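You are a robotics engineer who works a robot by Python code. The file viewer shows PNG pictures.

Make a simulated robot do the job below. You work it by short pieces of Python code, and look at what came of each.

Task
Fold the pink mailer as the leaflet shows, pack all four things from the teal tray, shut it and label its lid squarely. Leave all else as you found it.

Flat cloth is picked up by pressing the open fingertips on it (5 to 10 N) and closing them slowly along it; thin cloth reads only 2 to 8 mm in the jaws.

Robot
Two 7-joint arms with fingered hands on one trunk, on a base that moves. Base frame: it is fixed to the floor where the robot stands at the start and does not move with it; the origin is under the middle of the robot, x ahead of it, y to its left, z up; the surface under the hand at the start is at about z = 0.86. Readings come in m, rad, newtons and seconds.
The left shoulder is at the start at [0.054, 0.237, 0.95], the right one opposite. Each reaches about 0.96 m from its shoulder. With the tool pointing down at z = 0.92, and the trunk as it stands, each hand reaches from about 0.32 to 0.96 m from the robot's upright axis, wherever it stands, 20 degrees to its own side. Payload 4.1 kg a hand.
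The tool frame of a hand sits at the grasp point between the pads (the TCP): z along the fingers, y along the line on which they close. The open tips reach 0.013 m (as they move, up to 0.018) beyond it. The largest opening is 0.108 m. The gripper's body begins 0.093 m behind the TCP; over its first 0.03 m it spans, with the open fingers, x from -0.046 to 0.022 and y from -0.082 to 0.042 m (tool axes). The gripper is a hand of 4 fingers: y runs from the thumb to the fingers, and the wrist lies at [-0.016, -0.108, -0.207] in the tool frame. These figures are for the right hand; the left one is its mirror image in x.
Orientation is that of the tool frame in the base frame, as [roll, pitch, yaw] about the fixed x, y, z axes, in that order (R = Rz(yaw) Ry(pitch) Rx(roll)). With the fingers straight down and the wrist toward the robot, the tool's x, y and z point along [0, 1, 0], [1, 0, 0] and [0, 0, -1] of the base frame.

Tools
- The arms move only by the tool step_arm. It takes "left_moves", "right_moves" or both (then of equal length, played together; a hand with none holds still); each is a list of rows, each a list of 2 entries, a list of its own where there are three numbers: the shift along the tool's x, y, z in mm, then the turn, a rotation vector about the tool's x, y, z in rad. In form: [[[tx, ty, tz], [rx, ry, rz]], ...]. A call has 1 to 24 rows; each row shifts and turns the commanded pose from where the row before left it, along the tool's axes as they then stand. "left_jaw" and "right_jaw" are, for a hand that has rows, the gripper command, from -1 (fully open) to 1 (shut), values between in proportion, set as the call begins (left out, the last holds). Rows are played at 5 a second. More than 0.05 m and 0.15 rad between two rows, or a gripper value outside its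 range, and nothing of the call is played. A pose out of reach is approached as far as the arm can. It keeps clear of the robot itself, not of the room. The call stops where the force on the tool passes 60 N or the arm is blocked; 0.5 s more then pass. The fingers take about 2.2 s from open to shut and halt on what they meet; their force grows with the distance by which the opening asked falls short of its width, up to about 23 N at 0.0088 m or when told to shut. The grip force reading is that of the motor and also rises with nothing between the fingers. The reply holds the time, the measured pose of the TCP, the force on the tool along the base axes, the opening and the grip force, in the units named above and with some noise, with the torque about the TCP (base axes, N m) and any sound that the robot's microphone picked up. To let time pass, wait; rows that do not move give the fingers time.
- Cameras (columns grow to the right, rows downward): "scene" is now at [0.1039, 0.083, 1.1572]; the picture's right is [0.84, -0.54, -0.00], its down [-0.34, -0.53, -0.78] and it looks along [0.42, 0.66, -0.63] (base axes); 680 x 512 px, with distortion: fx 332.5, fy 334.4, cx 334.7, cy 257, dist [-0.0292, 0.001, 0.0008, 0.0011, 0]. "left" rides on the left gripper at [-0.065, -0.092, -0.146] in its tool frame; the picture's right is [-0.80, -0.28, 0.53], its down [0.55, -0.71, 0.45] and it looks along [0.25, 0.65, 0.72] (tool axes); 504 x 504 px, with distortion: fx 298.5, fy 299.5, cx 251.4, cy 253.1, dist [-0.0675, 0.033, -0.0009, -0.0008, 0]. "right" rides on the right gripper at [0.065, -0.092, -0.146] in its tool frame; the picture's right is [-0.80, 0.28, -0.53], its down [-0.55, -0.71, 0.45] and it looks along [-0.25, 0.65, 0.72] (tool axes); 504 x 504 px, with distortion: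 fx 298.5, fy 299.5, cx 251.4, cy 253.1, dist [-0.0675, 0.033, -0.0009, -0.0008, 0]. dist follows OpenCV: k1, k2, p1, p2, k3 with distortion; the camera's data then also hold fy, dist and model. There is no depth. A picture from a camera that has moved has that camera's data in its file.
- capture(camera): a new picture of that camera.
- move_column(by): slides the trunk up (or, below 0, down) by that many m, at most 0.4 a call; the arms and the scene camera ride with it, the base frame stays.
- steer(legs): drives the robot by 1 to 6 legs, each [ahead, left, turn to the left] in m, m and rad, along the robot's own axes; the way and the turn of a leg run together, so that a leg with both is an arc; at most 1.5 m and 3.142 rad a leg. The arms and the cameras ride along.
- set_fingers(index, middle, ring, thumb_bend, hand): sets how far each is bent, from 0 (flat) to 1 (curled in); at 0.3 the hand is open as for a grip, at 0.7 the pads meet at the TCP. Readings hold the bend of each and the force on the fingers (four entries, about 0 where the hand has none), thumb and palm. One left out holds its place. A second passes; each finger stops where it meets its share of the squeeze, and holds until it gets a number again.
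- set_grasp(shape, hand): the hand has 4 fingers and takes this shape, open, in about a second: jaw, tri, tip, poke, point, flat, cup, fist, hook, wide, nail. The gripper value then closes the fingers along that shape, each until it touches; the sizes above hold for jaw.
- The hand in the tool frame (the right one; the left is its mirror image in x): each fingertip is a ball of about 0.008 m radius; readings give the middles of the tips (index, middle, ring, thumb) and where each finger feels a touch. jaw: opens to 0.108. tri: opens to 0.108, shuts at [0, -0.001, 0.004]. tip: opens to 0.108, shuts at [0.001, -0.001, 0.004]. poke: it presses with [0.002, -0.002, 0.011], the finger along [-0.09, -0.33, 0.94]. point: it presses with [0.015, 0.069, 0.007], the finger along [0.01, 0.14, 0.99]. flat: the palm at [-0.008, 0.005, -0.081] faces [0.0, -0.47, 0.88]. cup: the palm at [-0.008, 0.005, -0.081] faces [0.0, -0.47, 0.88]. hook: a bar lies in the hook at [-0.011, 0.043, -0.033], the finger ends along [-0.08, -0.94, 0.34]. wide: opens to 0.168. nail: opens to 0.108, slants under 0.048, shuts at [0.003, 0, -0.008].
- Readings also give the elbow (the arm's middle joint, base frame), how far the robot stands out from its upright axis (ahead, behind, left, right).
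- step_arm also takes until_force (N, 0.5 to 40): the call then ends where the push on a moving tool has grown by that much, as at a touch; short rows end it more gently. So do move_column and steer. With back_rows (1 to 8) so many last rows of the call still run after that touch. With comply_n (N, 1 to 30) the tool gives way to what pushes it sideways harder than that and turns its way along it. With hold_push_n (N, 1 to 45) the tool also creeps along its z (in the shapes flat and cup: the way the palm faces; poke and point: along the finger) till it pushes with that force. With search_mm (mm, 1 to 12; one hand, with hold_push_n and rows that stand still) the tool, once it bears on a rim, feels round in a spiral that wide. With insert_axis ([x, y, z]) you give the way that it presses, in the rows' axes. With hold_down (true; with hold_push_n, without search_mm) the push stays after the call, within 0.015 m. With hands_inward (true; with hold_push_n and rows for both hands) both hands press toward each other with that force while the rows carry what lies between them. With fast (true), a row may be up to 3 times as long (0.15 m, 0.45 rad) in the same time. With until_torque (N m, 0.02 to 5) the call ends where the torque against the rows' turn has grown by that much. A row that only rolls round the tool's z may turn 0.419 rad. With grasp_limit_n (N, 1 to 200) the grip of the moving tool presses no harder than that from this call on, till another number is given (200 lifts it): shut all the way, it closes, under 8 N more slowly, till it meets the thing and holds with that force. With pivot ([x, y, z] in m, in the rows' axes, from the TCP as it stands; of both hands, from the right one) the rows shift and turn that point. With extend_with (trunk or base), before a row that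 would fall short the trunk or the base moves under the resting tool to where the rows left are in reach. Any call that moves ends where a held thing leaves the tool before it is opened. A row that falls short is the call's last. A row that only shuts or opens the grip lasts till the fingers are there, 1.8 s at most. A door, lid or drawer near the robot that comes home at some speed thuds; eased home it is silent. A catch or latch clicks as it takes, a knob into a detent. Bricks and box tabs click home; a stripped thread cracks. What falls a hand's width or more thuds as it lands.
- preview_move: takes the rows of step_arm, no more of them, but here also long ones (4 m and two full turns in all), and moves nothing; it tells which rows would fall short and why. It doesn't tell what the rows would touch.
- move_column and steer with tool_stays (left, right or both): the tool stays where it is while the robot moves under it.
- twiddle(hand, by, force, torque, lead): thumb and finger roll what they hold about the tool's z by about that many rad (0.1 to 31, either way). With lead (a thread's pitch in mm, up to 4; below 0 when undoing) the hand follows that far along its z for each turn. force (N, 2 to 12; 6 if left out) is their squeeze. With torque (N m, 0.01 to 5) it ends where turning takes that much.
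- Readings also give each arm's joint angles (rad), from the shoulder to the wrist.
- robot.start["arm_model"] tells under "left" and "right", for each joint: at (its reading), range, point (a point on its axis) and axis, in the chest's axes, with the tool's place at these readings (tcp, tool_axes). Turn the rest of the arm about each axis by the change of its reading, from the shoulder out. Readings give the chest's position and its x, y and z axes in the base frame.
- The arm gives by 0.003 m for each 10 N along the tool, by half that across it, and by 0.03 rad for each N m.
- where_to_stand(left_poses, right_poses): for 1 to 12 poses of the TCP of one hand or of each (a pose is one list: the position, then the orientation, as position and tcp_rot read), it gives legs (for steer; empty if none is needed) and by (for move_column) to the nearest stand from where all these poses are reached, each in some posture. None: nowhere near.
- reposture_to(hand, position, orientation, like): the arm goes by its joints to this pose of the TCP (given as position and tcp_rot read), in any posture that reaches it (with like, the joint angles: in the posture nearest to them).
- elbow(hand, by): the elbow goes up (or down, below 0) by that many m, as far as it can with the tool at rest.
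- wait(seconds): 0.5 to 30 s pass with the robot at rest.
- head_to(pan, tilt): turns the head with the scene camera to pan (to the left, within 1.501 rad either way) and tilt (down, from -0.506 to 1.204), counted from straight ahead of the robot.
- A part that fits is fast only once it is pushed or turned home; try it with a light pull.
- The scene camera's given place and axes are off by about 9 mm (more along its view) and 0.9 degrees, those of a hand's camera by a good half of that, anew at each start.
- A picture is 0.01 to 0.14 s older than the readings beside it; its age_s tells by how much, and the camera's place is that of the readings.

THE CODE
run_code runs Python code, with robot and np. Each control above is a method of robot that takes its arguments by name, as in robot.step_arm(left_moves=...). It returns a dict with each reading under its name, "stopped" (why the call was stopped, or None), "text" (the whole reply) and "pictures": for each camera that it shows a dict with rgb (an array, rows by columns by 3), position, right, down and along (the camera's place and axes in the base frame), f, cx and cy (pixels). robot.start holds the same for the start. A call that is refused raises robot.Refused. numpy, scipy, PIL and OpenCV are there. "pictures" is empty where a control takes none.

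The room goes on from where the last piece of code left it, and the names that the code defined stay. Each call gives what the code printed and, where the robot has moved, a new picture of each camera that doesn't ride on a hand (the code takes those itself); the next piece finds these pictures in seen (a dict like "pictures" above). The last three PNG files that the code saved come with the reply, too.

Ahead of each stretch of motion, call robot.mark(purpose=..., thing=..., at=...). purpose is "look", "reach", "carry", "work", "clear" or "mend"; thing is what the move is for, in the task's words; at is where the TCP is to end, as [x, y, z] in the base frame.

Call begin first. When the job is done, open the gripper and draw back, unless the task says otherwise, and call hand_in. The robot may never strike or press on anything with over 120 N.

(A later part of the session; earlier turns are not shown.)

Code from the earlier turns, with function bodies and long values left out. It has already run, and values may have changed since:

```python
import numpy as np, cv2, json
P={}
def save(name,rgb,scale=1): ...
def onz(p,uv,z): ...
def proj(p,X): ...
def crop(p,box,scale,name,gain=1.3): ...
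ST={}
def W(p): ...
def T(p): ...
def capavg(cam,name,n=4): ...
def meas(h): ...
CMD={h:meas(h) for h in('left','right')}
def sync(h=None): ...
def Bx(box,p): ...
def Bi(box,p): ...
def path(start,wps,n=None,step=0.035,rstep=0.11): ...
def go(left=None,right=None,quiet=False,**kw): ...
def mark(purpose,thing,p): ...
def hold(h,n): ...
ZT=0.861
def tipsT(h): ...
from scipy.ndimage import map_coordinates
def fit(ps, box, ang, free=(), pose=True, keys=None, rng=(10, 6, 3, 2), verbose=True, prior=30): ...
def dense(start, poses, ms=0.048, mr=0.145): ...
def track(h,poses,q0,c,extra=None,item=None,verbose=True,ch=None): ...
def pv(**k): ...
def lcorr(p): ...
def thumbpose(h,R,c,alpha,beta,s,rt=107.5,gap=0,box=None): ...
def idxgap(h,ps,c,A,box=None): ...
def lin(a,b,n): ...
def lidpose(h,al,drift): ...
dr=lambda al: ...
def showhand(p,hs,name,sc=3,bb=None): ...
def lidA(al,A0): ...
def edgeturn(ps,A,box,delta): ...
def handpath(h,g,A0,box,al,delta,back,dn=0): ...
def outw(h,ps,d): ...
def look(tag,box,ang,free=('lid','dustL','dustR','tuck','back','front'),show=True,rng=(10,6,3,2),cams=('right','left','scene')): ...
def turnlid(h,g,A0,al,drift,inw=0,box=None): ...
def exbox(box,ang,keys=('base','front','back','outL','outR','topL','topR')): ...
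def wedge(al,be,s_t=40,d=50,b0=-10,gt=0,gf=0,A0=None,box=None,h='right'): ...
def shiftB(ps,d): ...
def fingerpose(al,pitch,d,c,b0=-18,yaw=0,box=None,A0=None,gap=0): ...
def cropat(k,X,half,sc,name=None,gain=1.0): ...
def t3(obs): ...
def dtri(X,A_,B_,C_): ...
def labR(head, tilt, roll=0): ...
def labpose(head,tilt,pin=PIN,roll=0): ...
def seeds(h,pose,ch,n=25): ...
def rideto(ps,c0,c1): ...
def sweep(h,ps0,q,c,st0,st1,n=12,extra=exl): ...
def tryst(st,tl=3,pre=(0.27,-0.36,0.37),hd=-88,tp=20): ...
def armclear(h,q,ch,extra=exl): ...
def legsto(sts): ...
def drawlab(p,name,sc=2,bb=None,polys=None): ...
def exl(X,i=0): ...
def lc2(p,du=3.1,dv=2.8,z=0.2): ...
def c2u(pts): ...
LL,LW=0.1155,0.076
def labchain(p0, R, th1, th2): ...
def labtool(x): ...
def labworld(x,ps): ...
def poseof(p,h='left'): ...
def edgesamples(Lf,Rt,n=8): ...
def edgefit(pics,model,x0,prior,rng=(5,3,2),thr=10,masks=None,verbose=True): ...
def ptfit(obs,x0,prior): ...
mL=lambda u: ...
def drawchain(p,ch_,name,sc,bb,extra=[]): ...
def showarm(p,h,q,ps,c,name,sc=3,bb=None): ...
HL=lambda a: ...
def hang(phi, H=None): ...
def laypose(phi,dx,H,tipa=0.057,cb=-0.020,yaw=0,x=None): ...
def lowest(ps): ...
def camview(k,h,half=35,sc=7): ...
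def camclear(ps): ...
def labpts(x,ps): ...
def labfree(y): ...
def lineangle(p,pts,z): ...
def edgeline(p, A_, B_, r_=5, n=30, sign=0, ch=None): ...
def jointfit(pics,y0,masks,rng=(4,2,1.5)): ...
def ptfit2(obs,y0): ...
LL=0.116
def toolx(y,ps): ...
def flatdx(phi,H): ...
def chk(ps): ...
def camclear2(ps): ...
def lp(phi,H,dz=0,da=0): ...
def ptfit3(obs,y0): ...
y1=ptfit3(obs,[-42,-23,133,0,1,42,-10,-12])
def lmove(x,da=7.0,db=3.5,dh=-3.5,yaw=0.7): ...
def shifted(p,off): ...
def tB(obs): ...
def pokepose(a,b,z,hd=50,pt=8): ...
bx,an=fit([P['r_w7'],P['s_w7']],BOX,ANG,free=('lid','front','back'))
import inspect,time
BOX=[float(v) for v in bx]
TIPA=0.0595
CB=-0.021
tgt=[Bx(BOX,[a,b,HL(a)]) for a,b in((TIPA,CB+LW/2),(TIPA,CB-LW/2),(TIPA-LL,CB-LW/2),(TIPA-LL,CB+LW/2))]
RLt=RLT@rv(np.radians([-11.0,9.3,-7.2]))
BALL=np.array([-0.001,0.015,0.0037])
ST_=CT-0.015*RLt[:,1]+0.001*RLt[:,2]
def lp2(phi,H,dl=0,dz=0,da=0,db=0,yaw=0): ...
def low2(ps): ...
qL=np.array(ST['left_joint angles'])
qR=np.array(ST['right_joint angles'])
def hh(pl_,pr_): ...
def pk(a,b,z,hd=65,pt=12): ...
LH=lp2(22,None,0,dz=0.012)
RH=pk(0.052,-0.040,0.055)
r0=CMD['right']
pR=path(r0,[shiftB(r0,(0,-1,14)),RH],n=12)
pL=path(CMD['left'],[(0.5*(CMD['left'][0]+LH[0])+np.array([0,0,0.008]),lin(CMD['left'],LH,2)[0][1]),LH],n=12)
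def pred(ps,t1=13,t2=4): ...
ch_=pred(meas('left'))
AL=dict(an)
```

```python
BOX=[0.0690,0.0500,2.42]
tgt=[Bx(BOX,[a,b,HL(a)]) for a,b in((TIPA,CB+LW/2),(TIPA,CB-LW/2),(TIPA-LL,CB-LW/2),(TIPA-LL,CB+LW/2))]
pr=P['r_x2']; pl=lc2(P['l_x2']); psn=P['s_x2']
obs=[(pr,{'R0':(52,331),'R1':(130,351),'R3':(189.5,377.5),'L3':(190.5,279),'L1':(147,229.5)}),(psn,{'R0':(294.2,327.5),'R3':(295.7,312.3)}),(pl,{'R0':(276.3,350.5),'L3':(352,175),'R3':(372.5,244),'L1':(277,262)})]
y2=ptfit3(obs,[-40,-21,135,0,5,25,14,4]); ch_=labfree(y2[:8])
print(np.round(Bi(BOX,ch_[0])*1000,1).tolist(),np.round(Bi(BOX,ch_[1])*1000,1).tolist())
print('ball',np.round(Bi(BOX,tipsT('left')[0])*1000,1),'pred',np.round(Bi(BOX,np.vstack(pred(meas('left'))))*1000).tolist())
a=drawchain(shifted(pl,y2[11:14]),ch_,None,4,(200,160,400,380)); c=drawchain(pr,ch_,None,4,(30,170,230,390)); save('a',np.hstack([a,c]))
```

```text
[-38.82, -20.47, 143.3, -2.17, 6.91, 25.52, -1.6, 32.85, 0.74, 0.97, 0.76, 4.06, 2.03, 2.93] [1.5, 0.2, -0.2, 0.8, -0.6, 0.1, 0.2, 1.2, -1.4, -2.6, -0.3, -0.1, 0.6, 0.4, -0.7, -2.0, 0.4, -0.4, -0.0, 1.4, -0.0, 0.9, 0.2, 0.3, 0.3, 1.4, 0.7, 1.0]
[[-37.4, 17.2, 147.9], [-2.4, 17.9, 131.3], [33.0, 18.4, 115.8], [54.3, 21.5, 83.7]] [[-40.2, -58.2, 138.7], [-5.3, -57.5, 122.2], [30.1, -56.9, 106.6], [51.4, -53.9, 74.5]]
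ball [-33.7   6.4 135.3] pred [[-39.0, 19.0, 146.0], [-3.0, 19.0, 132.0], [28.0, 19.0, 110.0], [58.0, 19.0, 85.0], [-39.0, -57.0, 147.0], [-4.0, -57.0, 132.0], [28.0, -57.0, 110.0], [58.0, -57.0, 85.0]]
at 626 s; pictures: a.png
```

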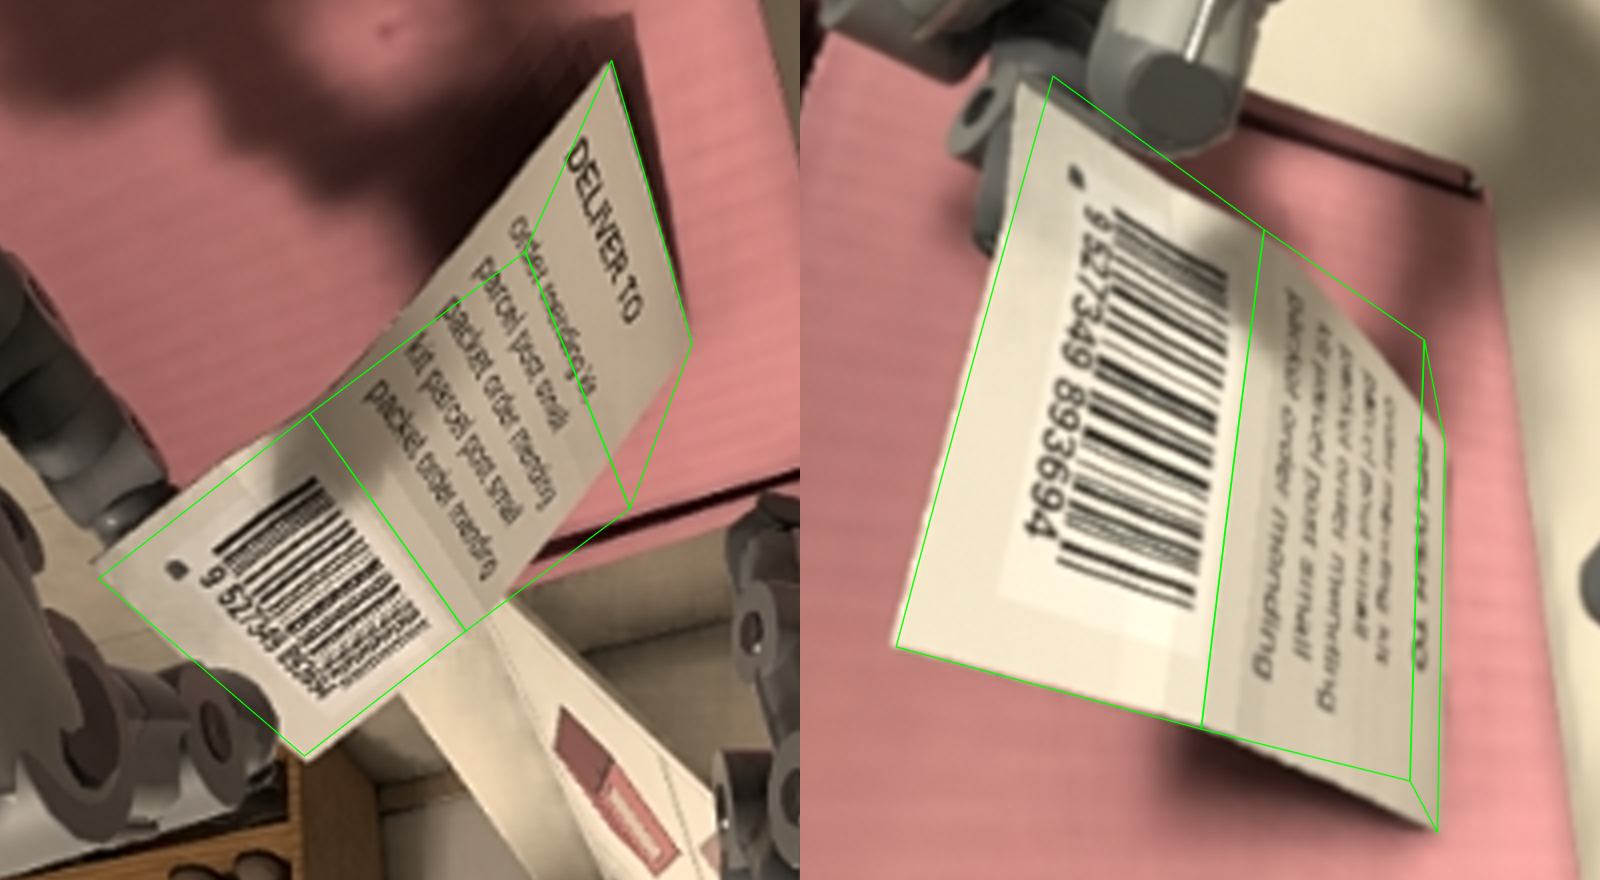

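```python
wp=[lp2(23,0.052,2,da=-0.006,db=-0.001),lp2(25,0.036,8,da=-0.004,db=-0.001),lp2(26,0.023,13,da=0,db=-0.001)]
print([low2(w) for w in wp],[np.round(Bi(BOX,w[0])*1000).tolist() for w in [CMD['left']]+wp])
pL=path(CMD['left'],wp,n=10)
mark('mend','label, laid on the lid again',wp[-1][0])
r=go(left=pL+[pL[-1]])
time.sleep(0.5)
for c,n in(('left','l_x3'),('right','r_x3'),('scene','s_x3')): capavg(c,n)
drawlab(lc2(P['l_x3']),'a',4,(200,190,460,380),[tgt]); drawlab(P['r_x3'],'b',4,(0,200,280,420),[tgt]); drawlab(P['s_x3'],'c',8,(205,285,335,385),[tgt])
print(ST['left_finger forces'],ST['left_touch'],np.round(Bi(BOX,tipsT('left')[0])*1000,1))
```

```text
[(np.float64(24.2), np.str_('ring'), [-79.0, 50.0, 109.0]), (np.float64(15.4), np.str_('ring'), [-82.0, 53.0, 100.0]), (np.float64(8.0), np.str_('ring'), [-78.0, 55.0, 93.0])] [[-30.0, 7.0, 151.0], [-39.0, 4.0, 134.0], [-44.0, 3.0, 120.0], [-42.0, 3.0, 108.0]]
t 628.4 stopped None ["left joints allow a turn about the tool's z of: [4.189, -4.189]"]
   left [ 27.3  50.9 107.1] err [ 0.   0.  -0.5] [-0.   0.1 -0.1] F [-0.6  0.1  0.1] M [-0.01 -0.02 -0.01] gap 0.0163 ff [0.8, 0.0, 0.0, 0.1, 0.1, 0.0] q [1.05, 1.05, -1.51, 1.5, -1.06, 0.94, -1.04]
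[0.8, 0.0, 0.0, 0.1, 0.1, 0.0] [[-0.0028, 0.0082, 0.0021], None, None, None] [-44.3   5.7  92. ]
at 628 s; pictures: scene, a.png, b.png, c.png
```

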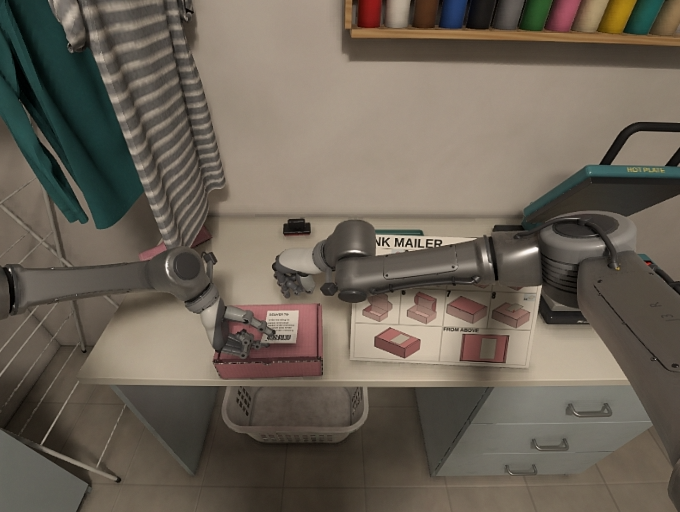

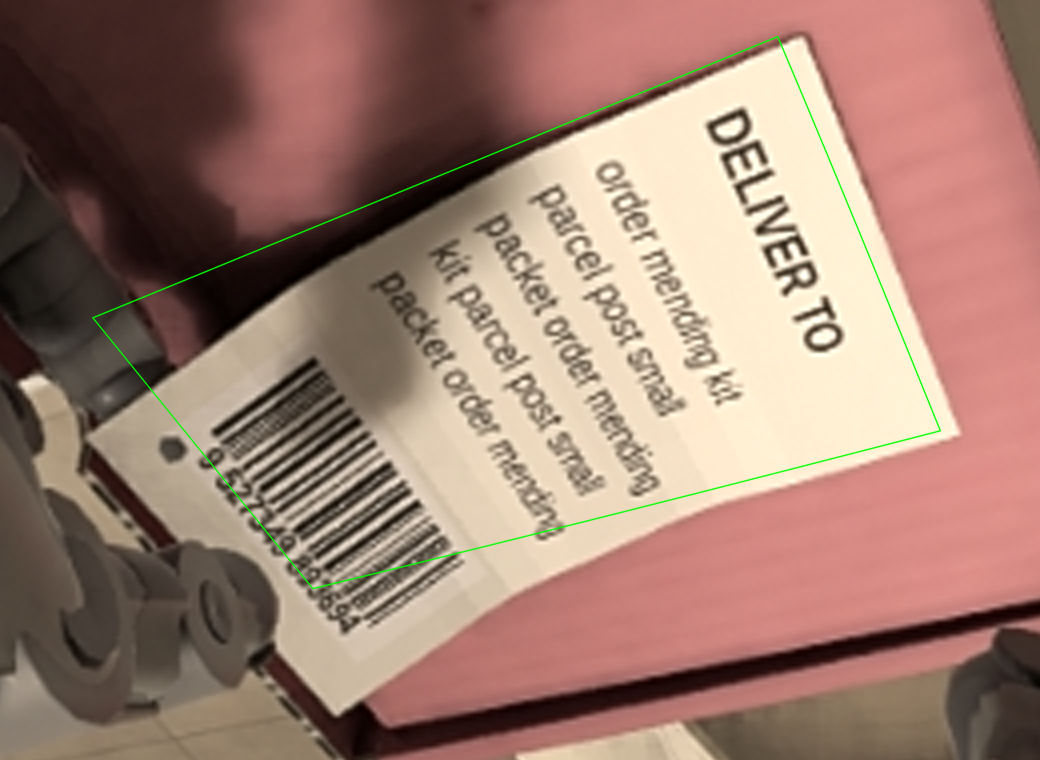

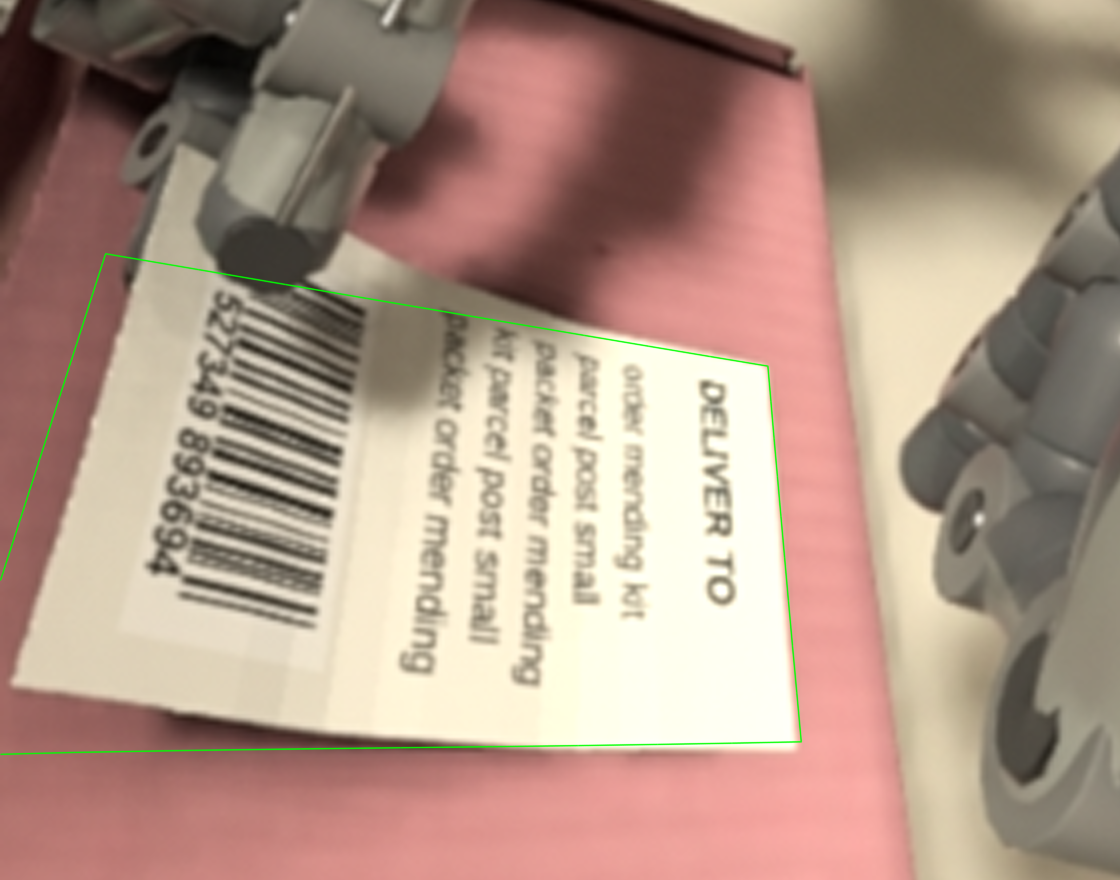

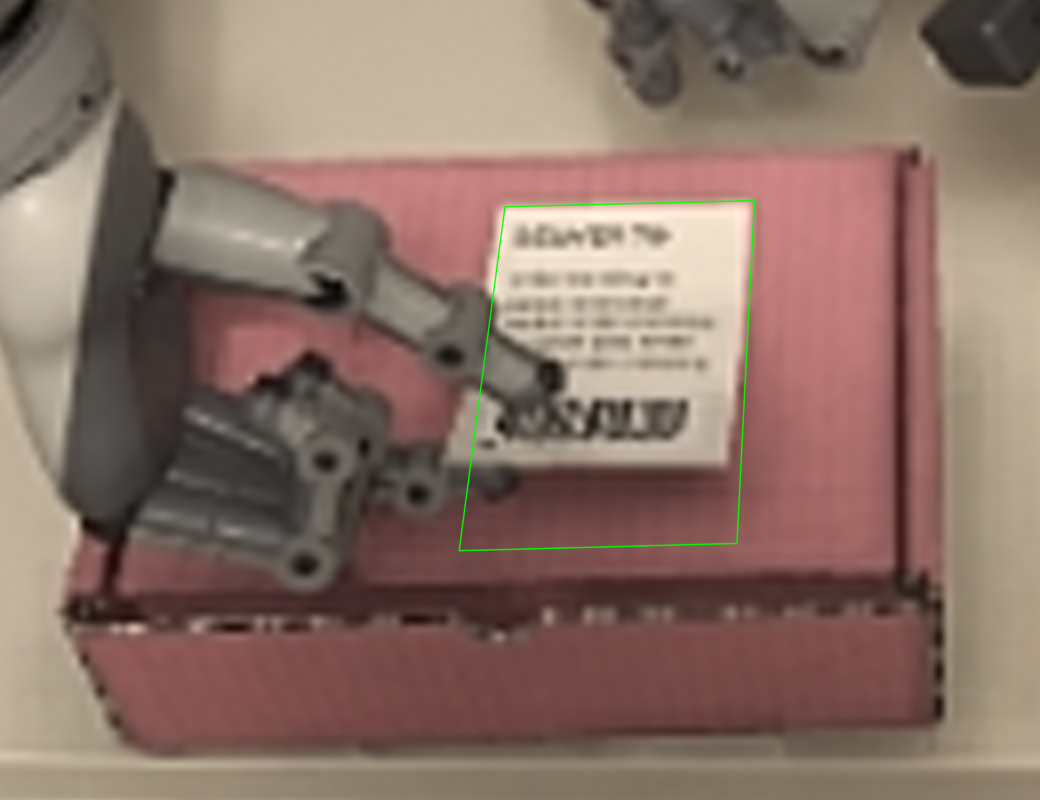

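```python
def edgefit(p,u0,u1,z,r=4,n=25,ch=1):
    g=cv2.GaussianBlur(np.asarray(p['rgb'],float)[...,ch],(0,0),0.7); u0,u1=np.array(u0,float),np.array(u1,float); t=(u1-u0)/np.linalg.norm(u1-u0); nn=np.array([-t[1],t[0]]); s=np.arange(-r,r+.01,0.1); U=[]
    for f in np.linspace(0,1,n):
        c=u0+(u1-u0)*f; Q=c+nn*s[:,None]; v=map_coordinates(g,[Q[:,1],Q[:,0]],order=3,prefilter=True) if False else map_coordinates(g,[Q[:,1],Q[:,0]],order=1); d=np.abs(np.gradient(v)); w=np.maximum(d-0.5*d.max(),0); U.append(c+nn*(w@s/w.sum()))
    X=Bi(BOX,T(onz(p,np.array(U),ZT+z)))*1000; m=X[:,:2].mean(0); v=np.linalg.svd(X[:,:2]-m)[2][0]; a=(np.degrees(np.arctan2(v[1],v[0]))+45)%90-45
    return np.round(m,1).tolist(),round(a,2),round(float(np.std((X[:,:2]-m)@np.array([-v[1],v[0]]))),2)
def edgeB(p,A_,B_,**k):
    U=proj(p,W(np.array([Bx(BOX,[A_[0]/1000,A_[1]/1000,HL(A_[0]/1000)]),Bx(BOX,[B_[0]/1000,B_[1]/1000,HL(B_[0]/1000)])]))); return edgefit(p,U[0],U[1],HL((A_[0]+B_[0])/2000),**k)
for nm,p in(('r',P['r_x3']),('l',lc2(P['l_x3'])),('s',P['s_x3'])):
    rr=2.5 if nm=='s' else 6
    print(nm,'far',edgeB(p,(60,-54),(60,12),r=rr),'right',edgeB(p,(28,-59),(56,-59),r=rr),'left',edgeB(p,(28,17),(56,17),r=rr),'lid back',edgeB(p,(80,-80),(80,40),r=rr))
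```

```text
r far ([58.8, -22.9], np.float64(-0.78), 0.08) right ([41.6, -59.9], np.float64(-0.57), 0.04) left ([41.8, 17.4], np.float64(-2.1), 0.78) lid back ([79.5, -25.4], np.float64(-0.4), 0.54)
l far ([62.1, -19.1], np.float64(-0.29), 0.04) right ([41.9, -62.1], np.float64(0.14), 0.1) left ([42.2, 15.2], np.float64(-0.03), 0.04) lid back ([82.4, -14.0], np.float64(0.33), 0.18)
s far ([58.7, -21.1], np.float64(-0.24), 0.28) right ([42.0, -57.8], np.float64(-0.31), 0.1) left ([42.3, 19.0], np.float64(-0.34), 0.31) lid back ([79.6, -20.0], np.float64(1.06), 0.71)
at 628 s; pictures: none, as the robot has not moved
```

```python
RP=pk(0.040,-0.021,0.003)
mark('work','label, far part pressed on the lid',pk(0.040,-0.021,0)[0])
r=go(right=path(CMD['right'],[pk(0.041,-0.022,0.016),RP],n=6),quiet=True)
r=go(right=hold('right',8),hold_push_n=10,hold_down=True)
print(r['text'][:700])
for c,n in(('left','l_x4'),('right','r_x4'),('scene','s_x4')): capavg(c,n)
drawlab(lc2(P['l_x4']),'a',4,(200,190,460,380),[tgt]); drawlab(P['r_x4'],'b',3,(0,150,330,504),[tgt]); drawlab(P['s_x4'],'c',8,(205,285,335,385),[tgt])
print(ST['left_finger forces'],ST['left_touch'],ST['right_touch'],ST['right_fingertips'][0],np.round(Bi(BOX,tipsT('right')[0])*1000,1),HL(0.04))
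```

```text
t 631.8 stopped None ["right joints allow a turn about the tool's z of: [2.269, -0.175]"]
   right [111.2  28.6  84.2] err [-0.9 -1.  -4.5] [ 0.1 -0.2 -0.1] F [-0.6  0.8 10.1] M [ 0.09 -0.02  0.03] gap 0.0 ff [9.7, 0.0, 0.1, 0.0, 0.0, 0.1] q [1.21, 0.44, -1.61, 1.5, 0.85, -0.34, 0.52]
time: 631.8
left_position: [0.2565, 0.159, 0.9677]
left_tcp_rot: [-2.015, -0.261, -2.646]
left_force: [-0.8, -0.4, 0.5]
left_mean force: [0.34, -0.5, 0.02]
left_ft_torque: [0.0, 0.0, 0.01]
left_finger_gap: 0.0162
left_grasp_force: 0.0
left_shape: tip
left_bend: [0.64, 0.93, 0.95, 0.65]
left_finger forces: [0.5, 0.0, 0.0, 0.0, 0.0, 0.1]
left_fingertips: [[-0.0002, 0.015, 0.0037], [0.0088, -0.0035, -0.0514], [0.0277, -0.0078, -0.0603], [-0.0002, -0.0165, 0.0035]]
left_touch: [[-0.0017, 0.0086, 0.0016], -, -, -]
left_joint angles: [1.045, 1.045, -1.51, 1.492, -1.065, 0.941, -1.044]
left_elbow: [-0.0667, 0.4116, 1.2909]
right_position: [0.3427, 0.1693, 0.9452]
right_tcp_rot: [2.929, 0.002, 3.129
[0.5, 0.0, 0.0, 0.0, 0.0, 0.1] [[-0.0017, 0.0086, 0.0016], None, None, None] [[0.0051, 0.0036, 0.0118], None, None, None] [0.0021, 0.0008, 0.0026] [ 39.9 -21.1  81.8] 0.074116
at 632 s; pictures: scene, a.png, b.png, c.png
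```

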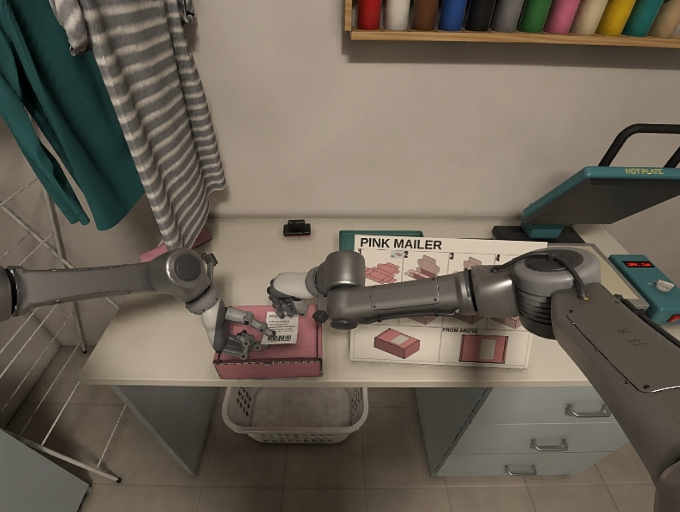

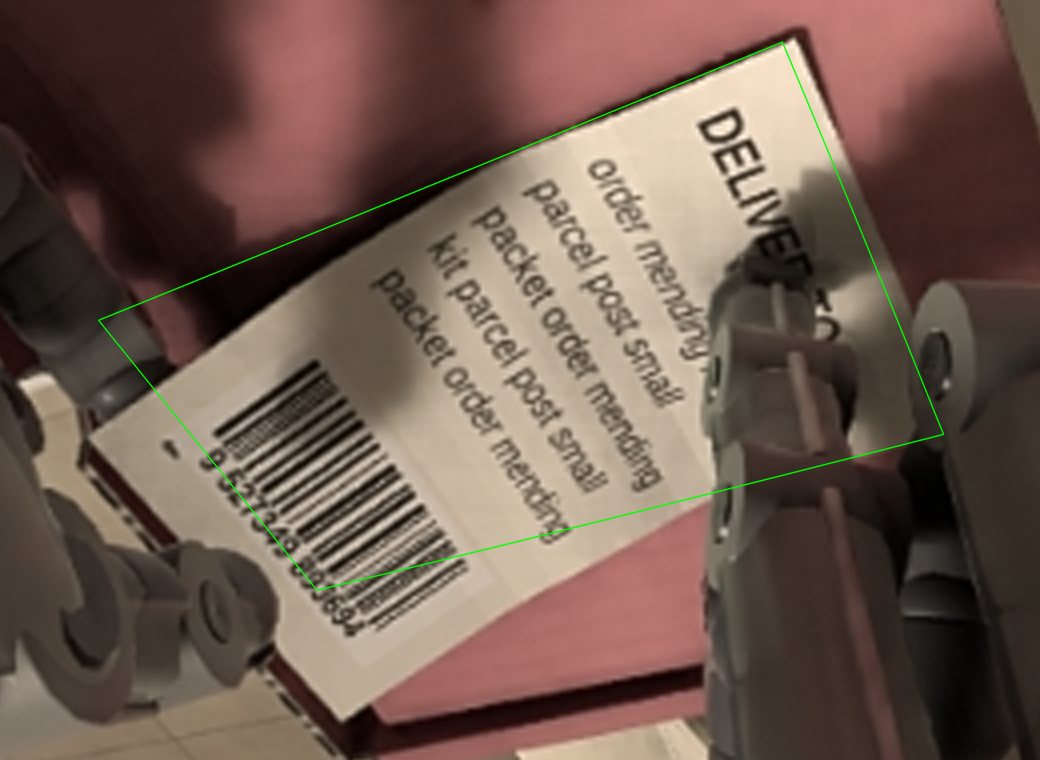

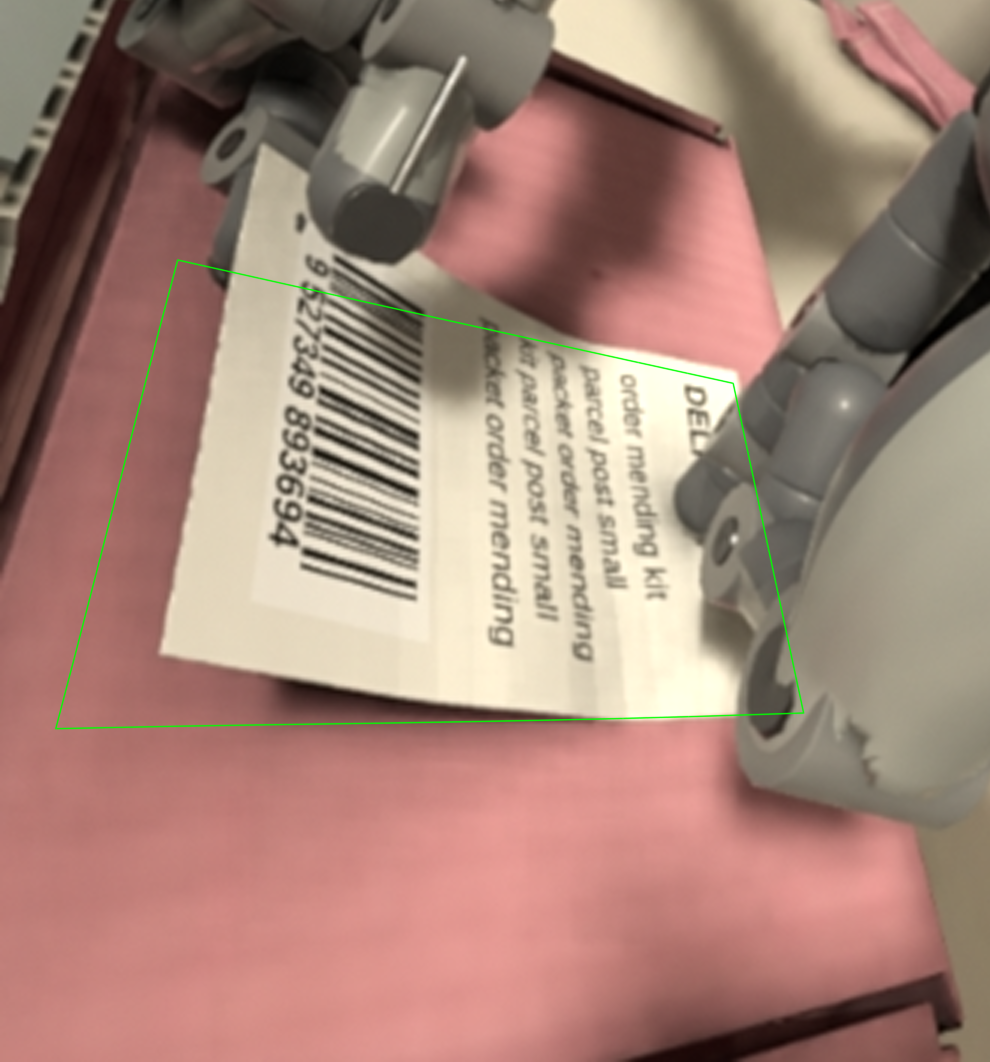

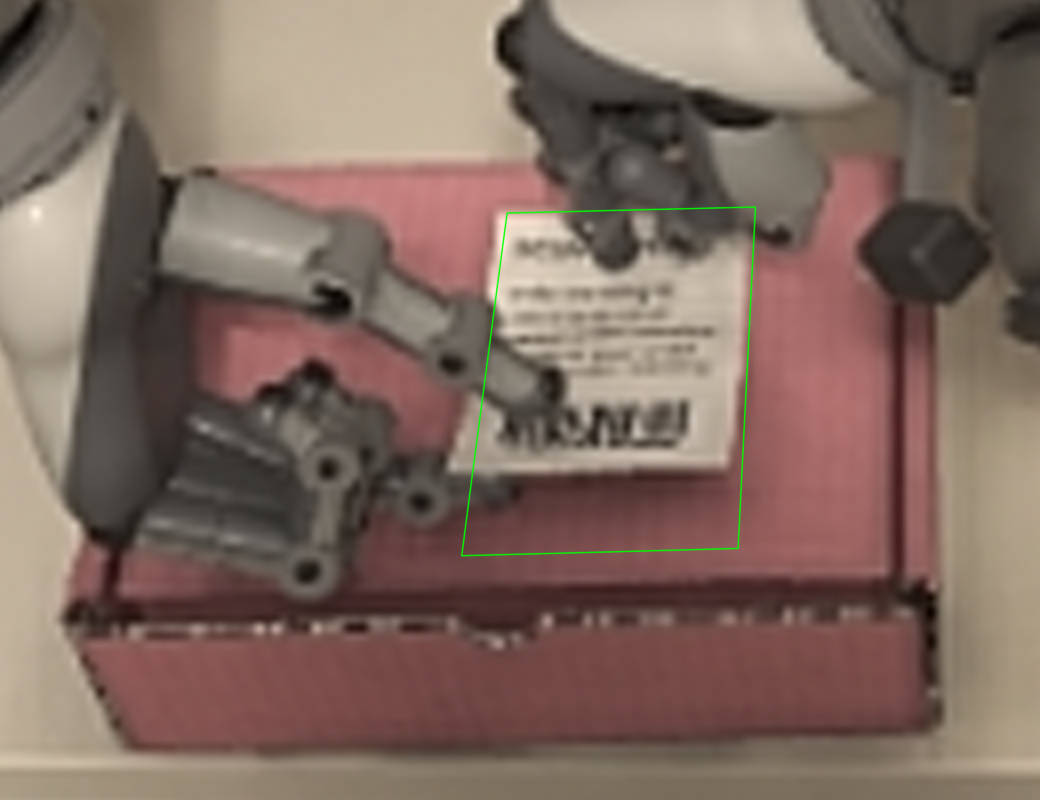

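```python
L0=CMD['left']
mark('clear','label, left finger drawn out from under it',shiftB(L0,(-24,14,3))[0])
r=go(left=lin(L0,shiftB(L0,(-6.5,2.8,0.3)),4)+[shiftB(L0,(-6.5,2.8,0.3))]*2)
print(r['left_mean force'],r['right_mean force'],r['right_finger forces'],r.get('heard'))
for c,n in(('left','l_x5'),('right','r_x5'),('scene','s_x5')): capavg(c,n)
drawlab(lc2(P['l_x5']),'a',4,(200,190,460,380),[tgt]); drawlab(P['r_x5'],'b',3,(0,150,330,504),[tgt]); drawlab(P['s_x5'],'c',8,(205,285,335,385),[tgt])
print(ST['left_finger forces'],ST['left_touch'],ST['left_fingertips'][0],np.round(Bi(BOX,tipsT('left')[0])*1000,1),np.round(Bi(BOX,tipsT('right')[0])*1000,1))
```

```text
t 633.4 stopped None ["left joints allow a turn about the tool's z of: [4.189, -4.189]"]
   left [ 20.6  52.6 107.9] err [-0.1 -0.9 -0. ] [0.  0.  0.1] F [0.2 0.9 0.6] M [ 0.    0.01 -0.01] gap 0.0156 ff [0.0, 0.0, 0.0, 0.1, 0.0, 0.0] q [1.04, 1.06, -1.51, 1.52, -1.07, 0.93, -1.03]
[-0.12, 0.17, -0.16] [-0.49, 0.29, 9.26] [9.8, 0.0, 0.0, 0.1, 0.0, 0.0] None
[0.0, 0.0, 0.0, 0.1, 0.0, 0.0] None [-0.0002, 0.015, 0.0037] [-52.2   7.5  93.2] [ 40.2 -21.4  81.2]
at 633 s; pictures: scene, a.png, b.png, c.png
```

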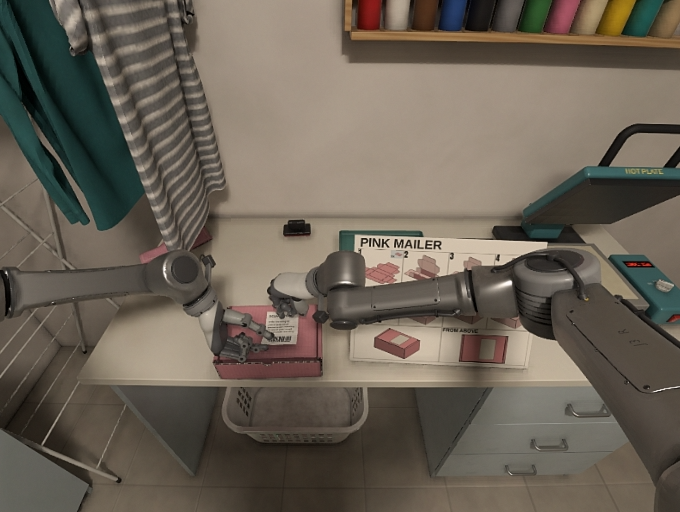

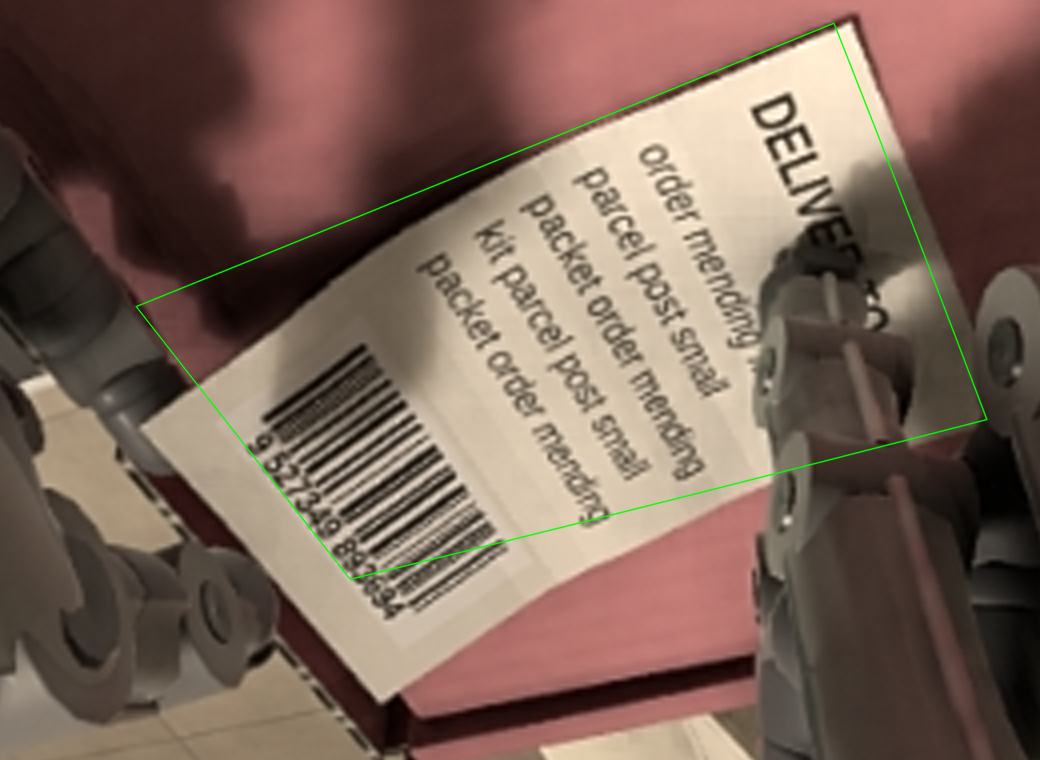

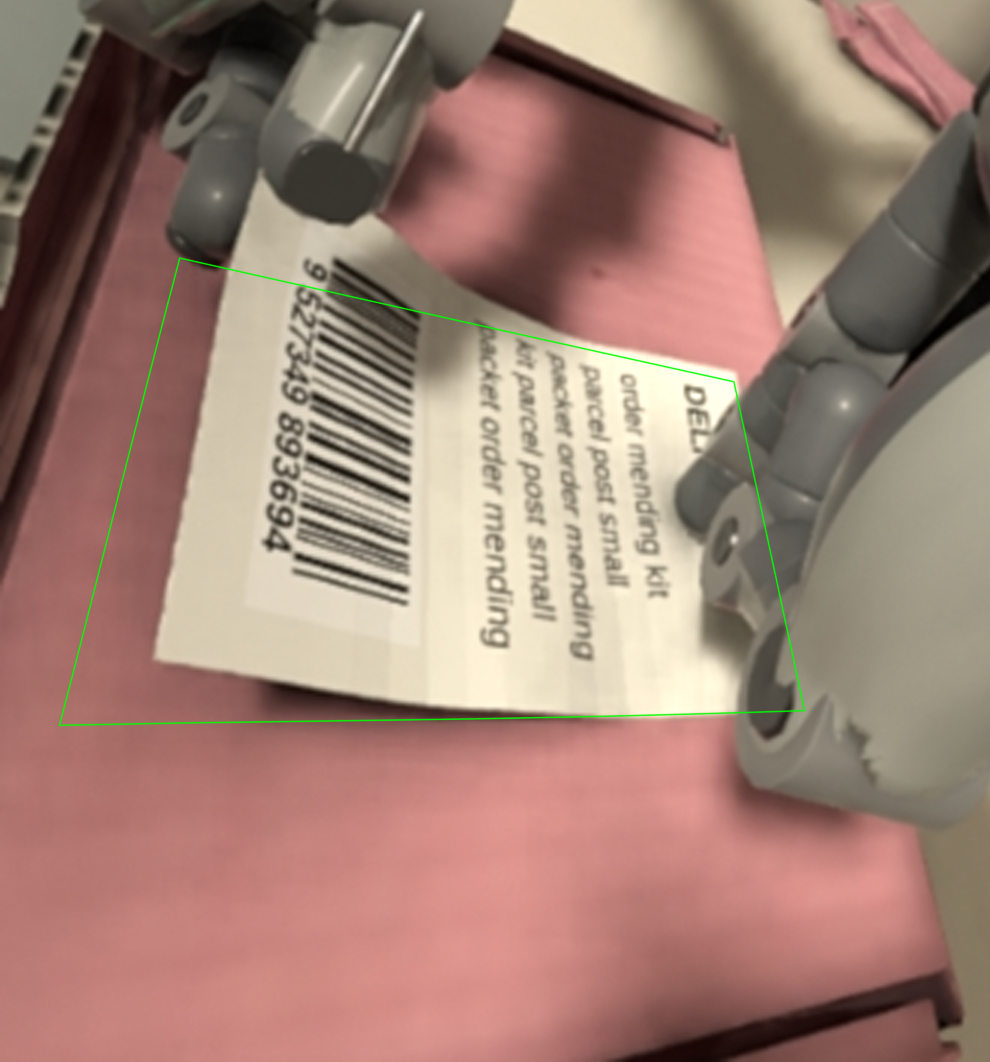

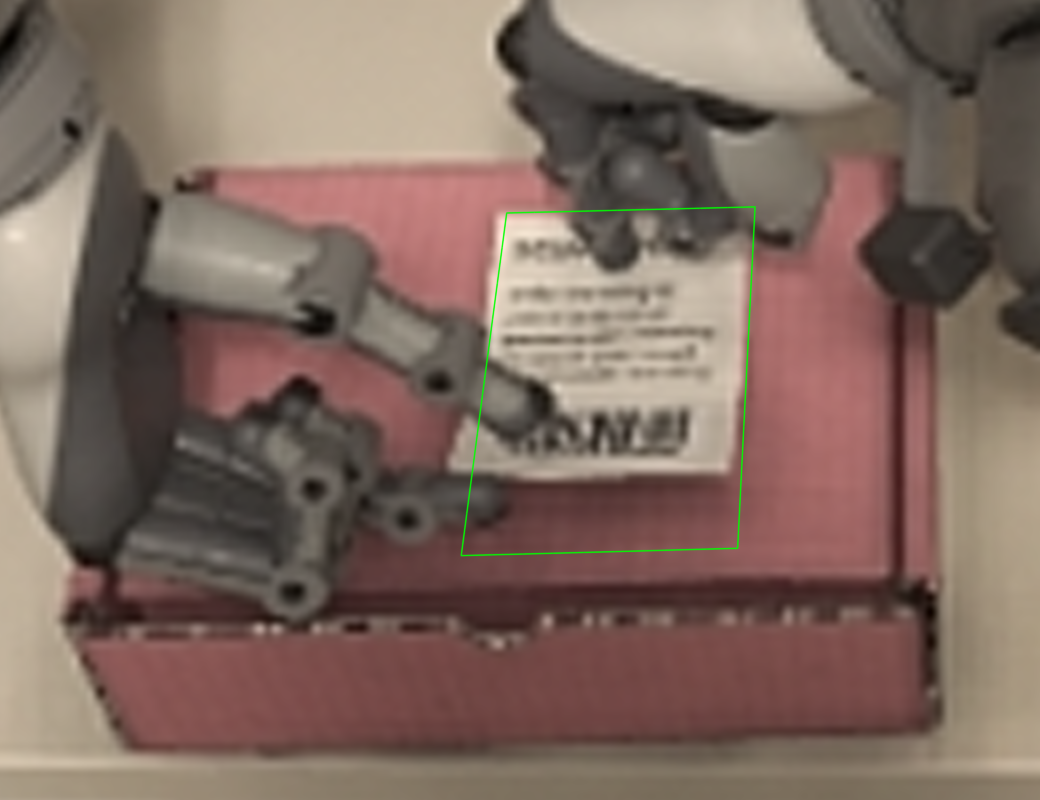

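```python
L1=CMD['left']
LE=(Bx(BOX,[-0.135,0.135,0.20]),L1[1])
wp=[shiftB(L1,(-8,9,1.5)),shiftB(L1,(-16,26,7)),shiftB(L1,(-42,68,42)),LE]
pL=path(L1,wp,n=14); pL=dense(L1,pL)
print([low2(w)[0] if Bi(BOX,w[0])[0]>-0.1 else None for w in pL],[np.round(Bi(BOX,w[0]+w[1]@BALL)*1000).tolist() for w in pL])
track('left',pL,np.array(ST['left_joint angles']),0.9)
# a slower start, while the corner slides off the finger
pL=lin(L1,wp[0],3)+lin(wp[0],wp[1],3)+path(wp[1],wp[2:],n=8)
print([np.round(Bi(BOX,w[0]+w[1]@BALL)*1000).tolist() for w in pL]); pv(left=pL)
```

```text
[np.float64(5.5), np.float64(7.4), np.float64(11.2), np.float64(15.9), np.float64(24.6), np.float64(34.9), np.float64(44.9), np.float64(115.3), None, None, None, None, None, None] [[-57.0, 14.0, 94.0], [-62.0, 23.0, 96.0], [-67.0, 33.0, 100.0], [-73.0, 44.0, 106.0], [-79.0, 54.0, 114.0], [-86.0, 65.0, 125.0], [-93.0, 76.0, 135.0], [-101.0, 87.0, 144.0], [-108.0, 98.0, 153.0], [-115.0, 108.0, 161.0], [-122.0, 118.0, 169.0], [-129.0, 126.0, 175.0], [-134.0, 133.0, 181.0], [-138.0, 138.0, 185.0]]
  n 14 margin 0.68@13 q [ 0.94  1.52 -1.4   1.83 -0.99  1.03 -1.17] elbow [-0.3   0.5   0.52] 
     shirt 49@4 cam
[[-54.0, 11.0, 94.0], [-57.0, 14.0, 94.0], [-59.0, 17.0, 95.0], [-62.0, 23.0, 96.0], [-65.0, 29.0, 98.0], [-67.0, 34.0, 100.0], [-72.0, 43.0, 108.0], [-80.0, 56.0, 118.0], [-90.0, 71.0, 130.0], [-100.0, 87.0, 144.0], [-112.0, 103.0, 157.0], [-122.0, 117.0, 169.0], [-131.0, 129.0, 178.0], [-138.0, 138.0, 185.0]]
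every row is in reach
at 633 s; pictures: scene
```

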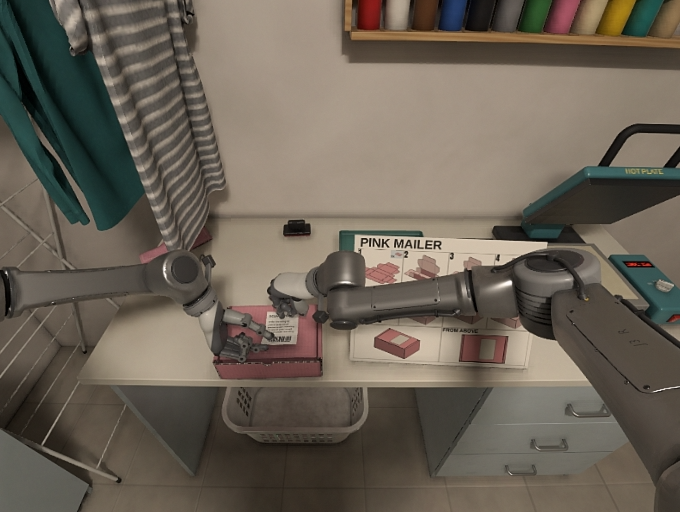

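```python
r=go(left=pL[:6])
time.sleep(0.4)
for c,n in(('left','l_x6'),('right','r_x6')): capavg(c,n)
drawlab(lc2(P['l_x6']),'a',4,(220,160,480,360),[tgt]); drawlab(P['r_x6'],'b',3,(0,150,330,504),[tgt])
print(ST['left_finger forces'],ST['right_finger forces'])
```

```text
t 635.2 stopped None ["left joints allow a turn about the tool's z of: [1.222, -4.189]"]
   left [  3.7  78.6 114.8] err [ 0.1 -0.1 -0.1] [0.  0.  0.1] F [ 0.5 -0.9  0.2] M [-0.01  0.01  0.  ] gap 0.0156 ff [0.0, 0.0, 0.1, 0.1, 0.1, 0.0] q [1.02, 1.14, -1.5, 1.58, -1.07, 0.94, -1.06]
[0.0, 0.0, 0.1, 0.1, 0.1, 0.0] [11.2, 0.0, 0.0, 0.0, 0.0, 0.1]
at 635 s; pictures: scene, a.png, b.png
```

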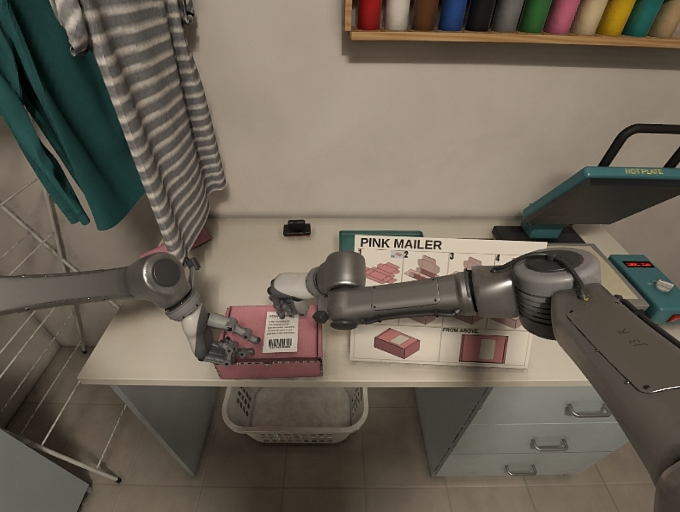

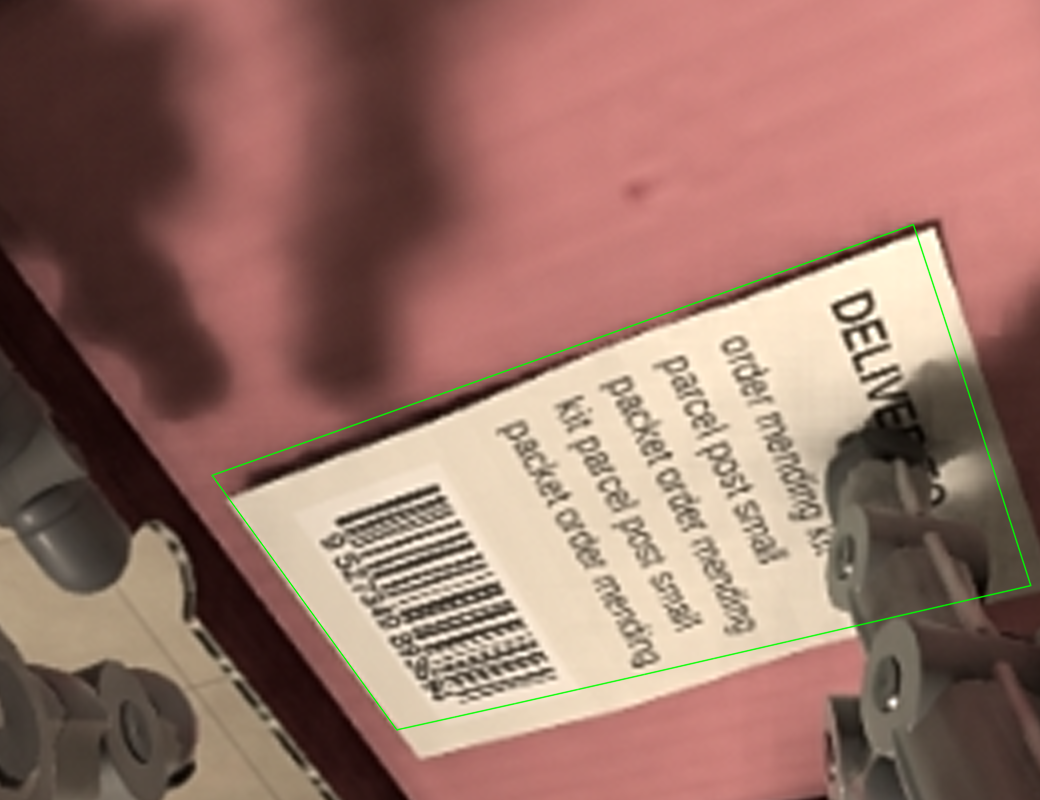

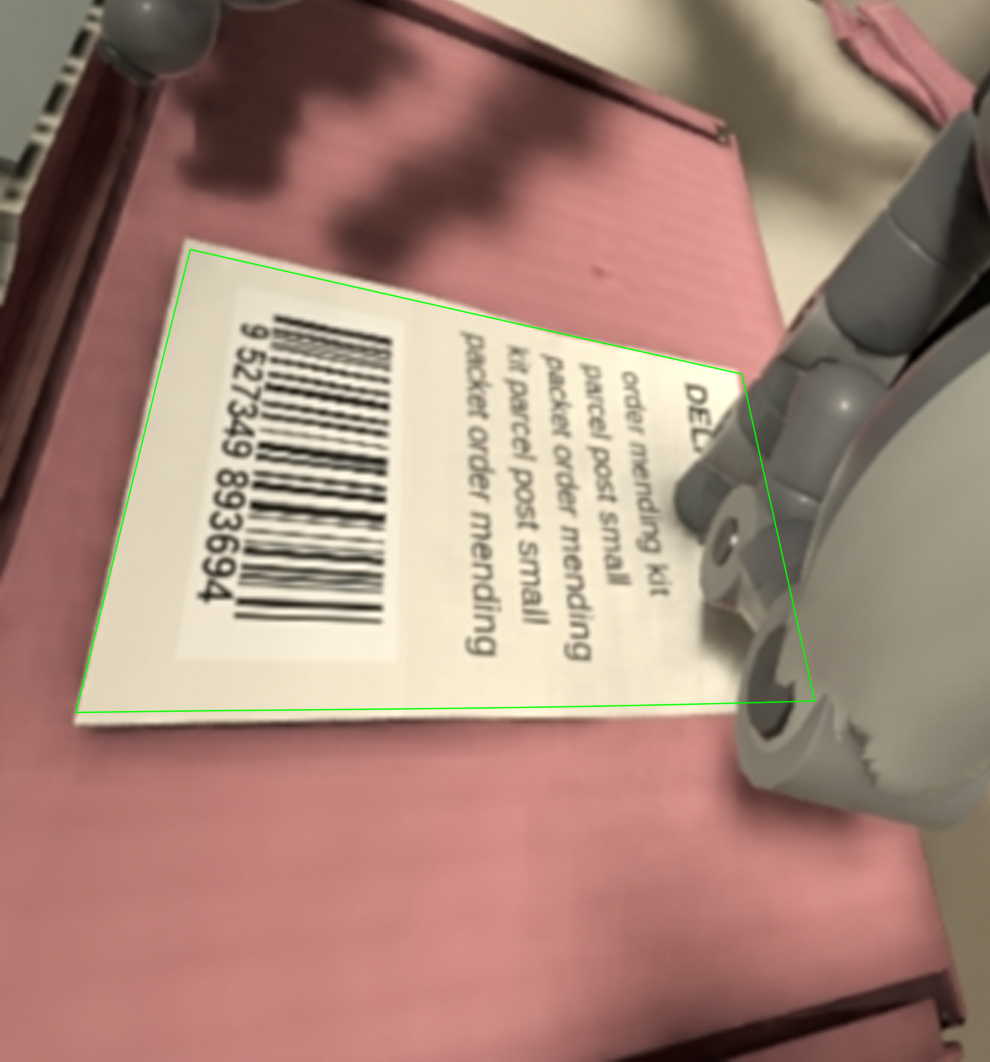

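```python
sync('right'); r0=CMD['right']
pR=path(r0,[shiftB(r0,(-1,0,9)),pk(0.022,-0.021,0.017),pk(0.003,-0.021,0.012),pk(0.0015,-0.021,0.006)],n=8)
print([np.round(Bi(BOX,w[0])*1000).tolist() for w in pR],[hh(a,b)[0] for a,b in zip(pL[6:],pR)])
mark('work','label, middle part pressed on the lid',pk(0.0015,-0.021,0)[0])
r=go(left=pL[6:],right=pR,left_jaw=-1)
for c,n in(('left','l_x7'),('right','r_x7'),('scene','s_x7')): capavg(c,n)
crop(P['l_x7'],(330,130,504,300),6,'a',1.2); drawlab(P['r_x7'],'b',3,(0,150,330,504),[tgt]); drawlab(P['s_x7'],'c',8,(205,285,335,385),[tgt])
```

```text
[[41.0, -24.0, 89.0], [40.0, -24.0, 94.0], [34.0, -23.0, 99.0], [25.0, -22.0, 102.0], [16.0, -22.0, 101.0], [8.0, -22.0, 98.0], [5.0, -22.0, 95.0], [4.0, -22.0, 90.0]] [95, 105, 114, 122, 133, 144, 158, 169]
t 637.4 stopped None ["left joints allow a turn about the tool's z of: [1.745, -4.712]", "right joints allow a turn about the tool's z of: [2.094, -1.745]"]
   left [-70.5 177.5 199.8] err [ 1.1 -1.7 -0.2] [ 0.   0.1 -0. ] F [-0.8 -0.  -0.6] M [0.   0.01 0.01] gap 0.1076 ff [0.1, 0.0, 0.1, 0.0, 0.1, 0.1] q [0.96, 1.52, -1.42, 1.84, -0.99, 1.02, -1.17]
   right [74.3 28.9 84.8] err [ 0.7  0.9 -5.2] [-0.4  0.4  0.2] F [ 1.1  0.1 -0.8] M [0.02 0.   0.  ] gap 0.0 ff [0.1, 0.0, 0.0, 0.0, 0.0, 0.1] q [1.14, 0.48, -1.56, 1.62, 0.72, -0.44, 0.59]
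at 637 s; pictures: scene, a.png, b.png, c.png
```

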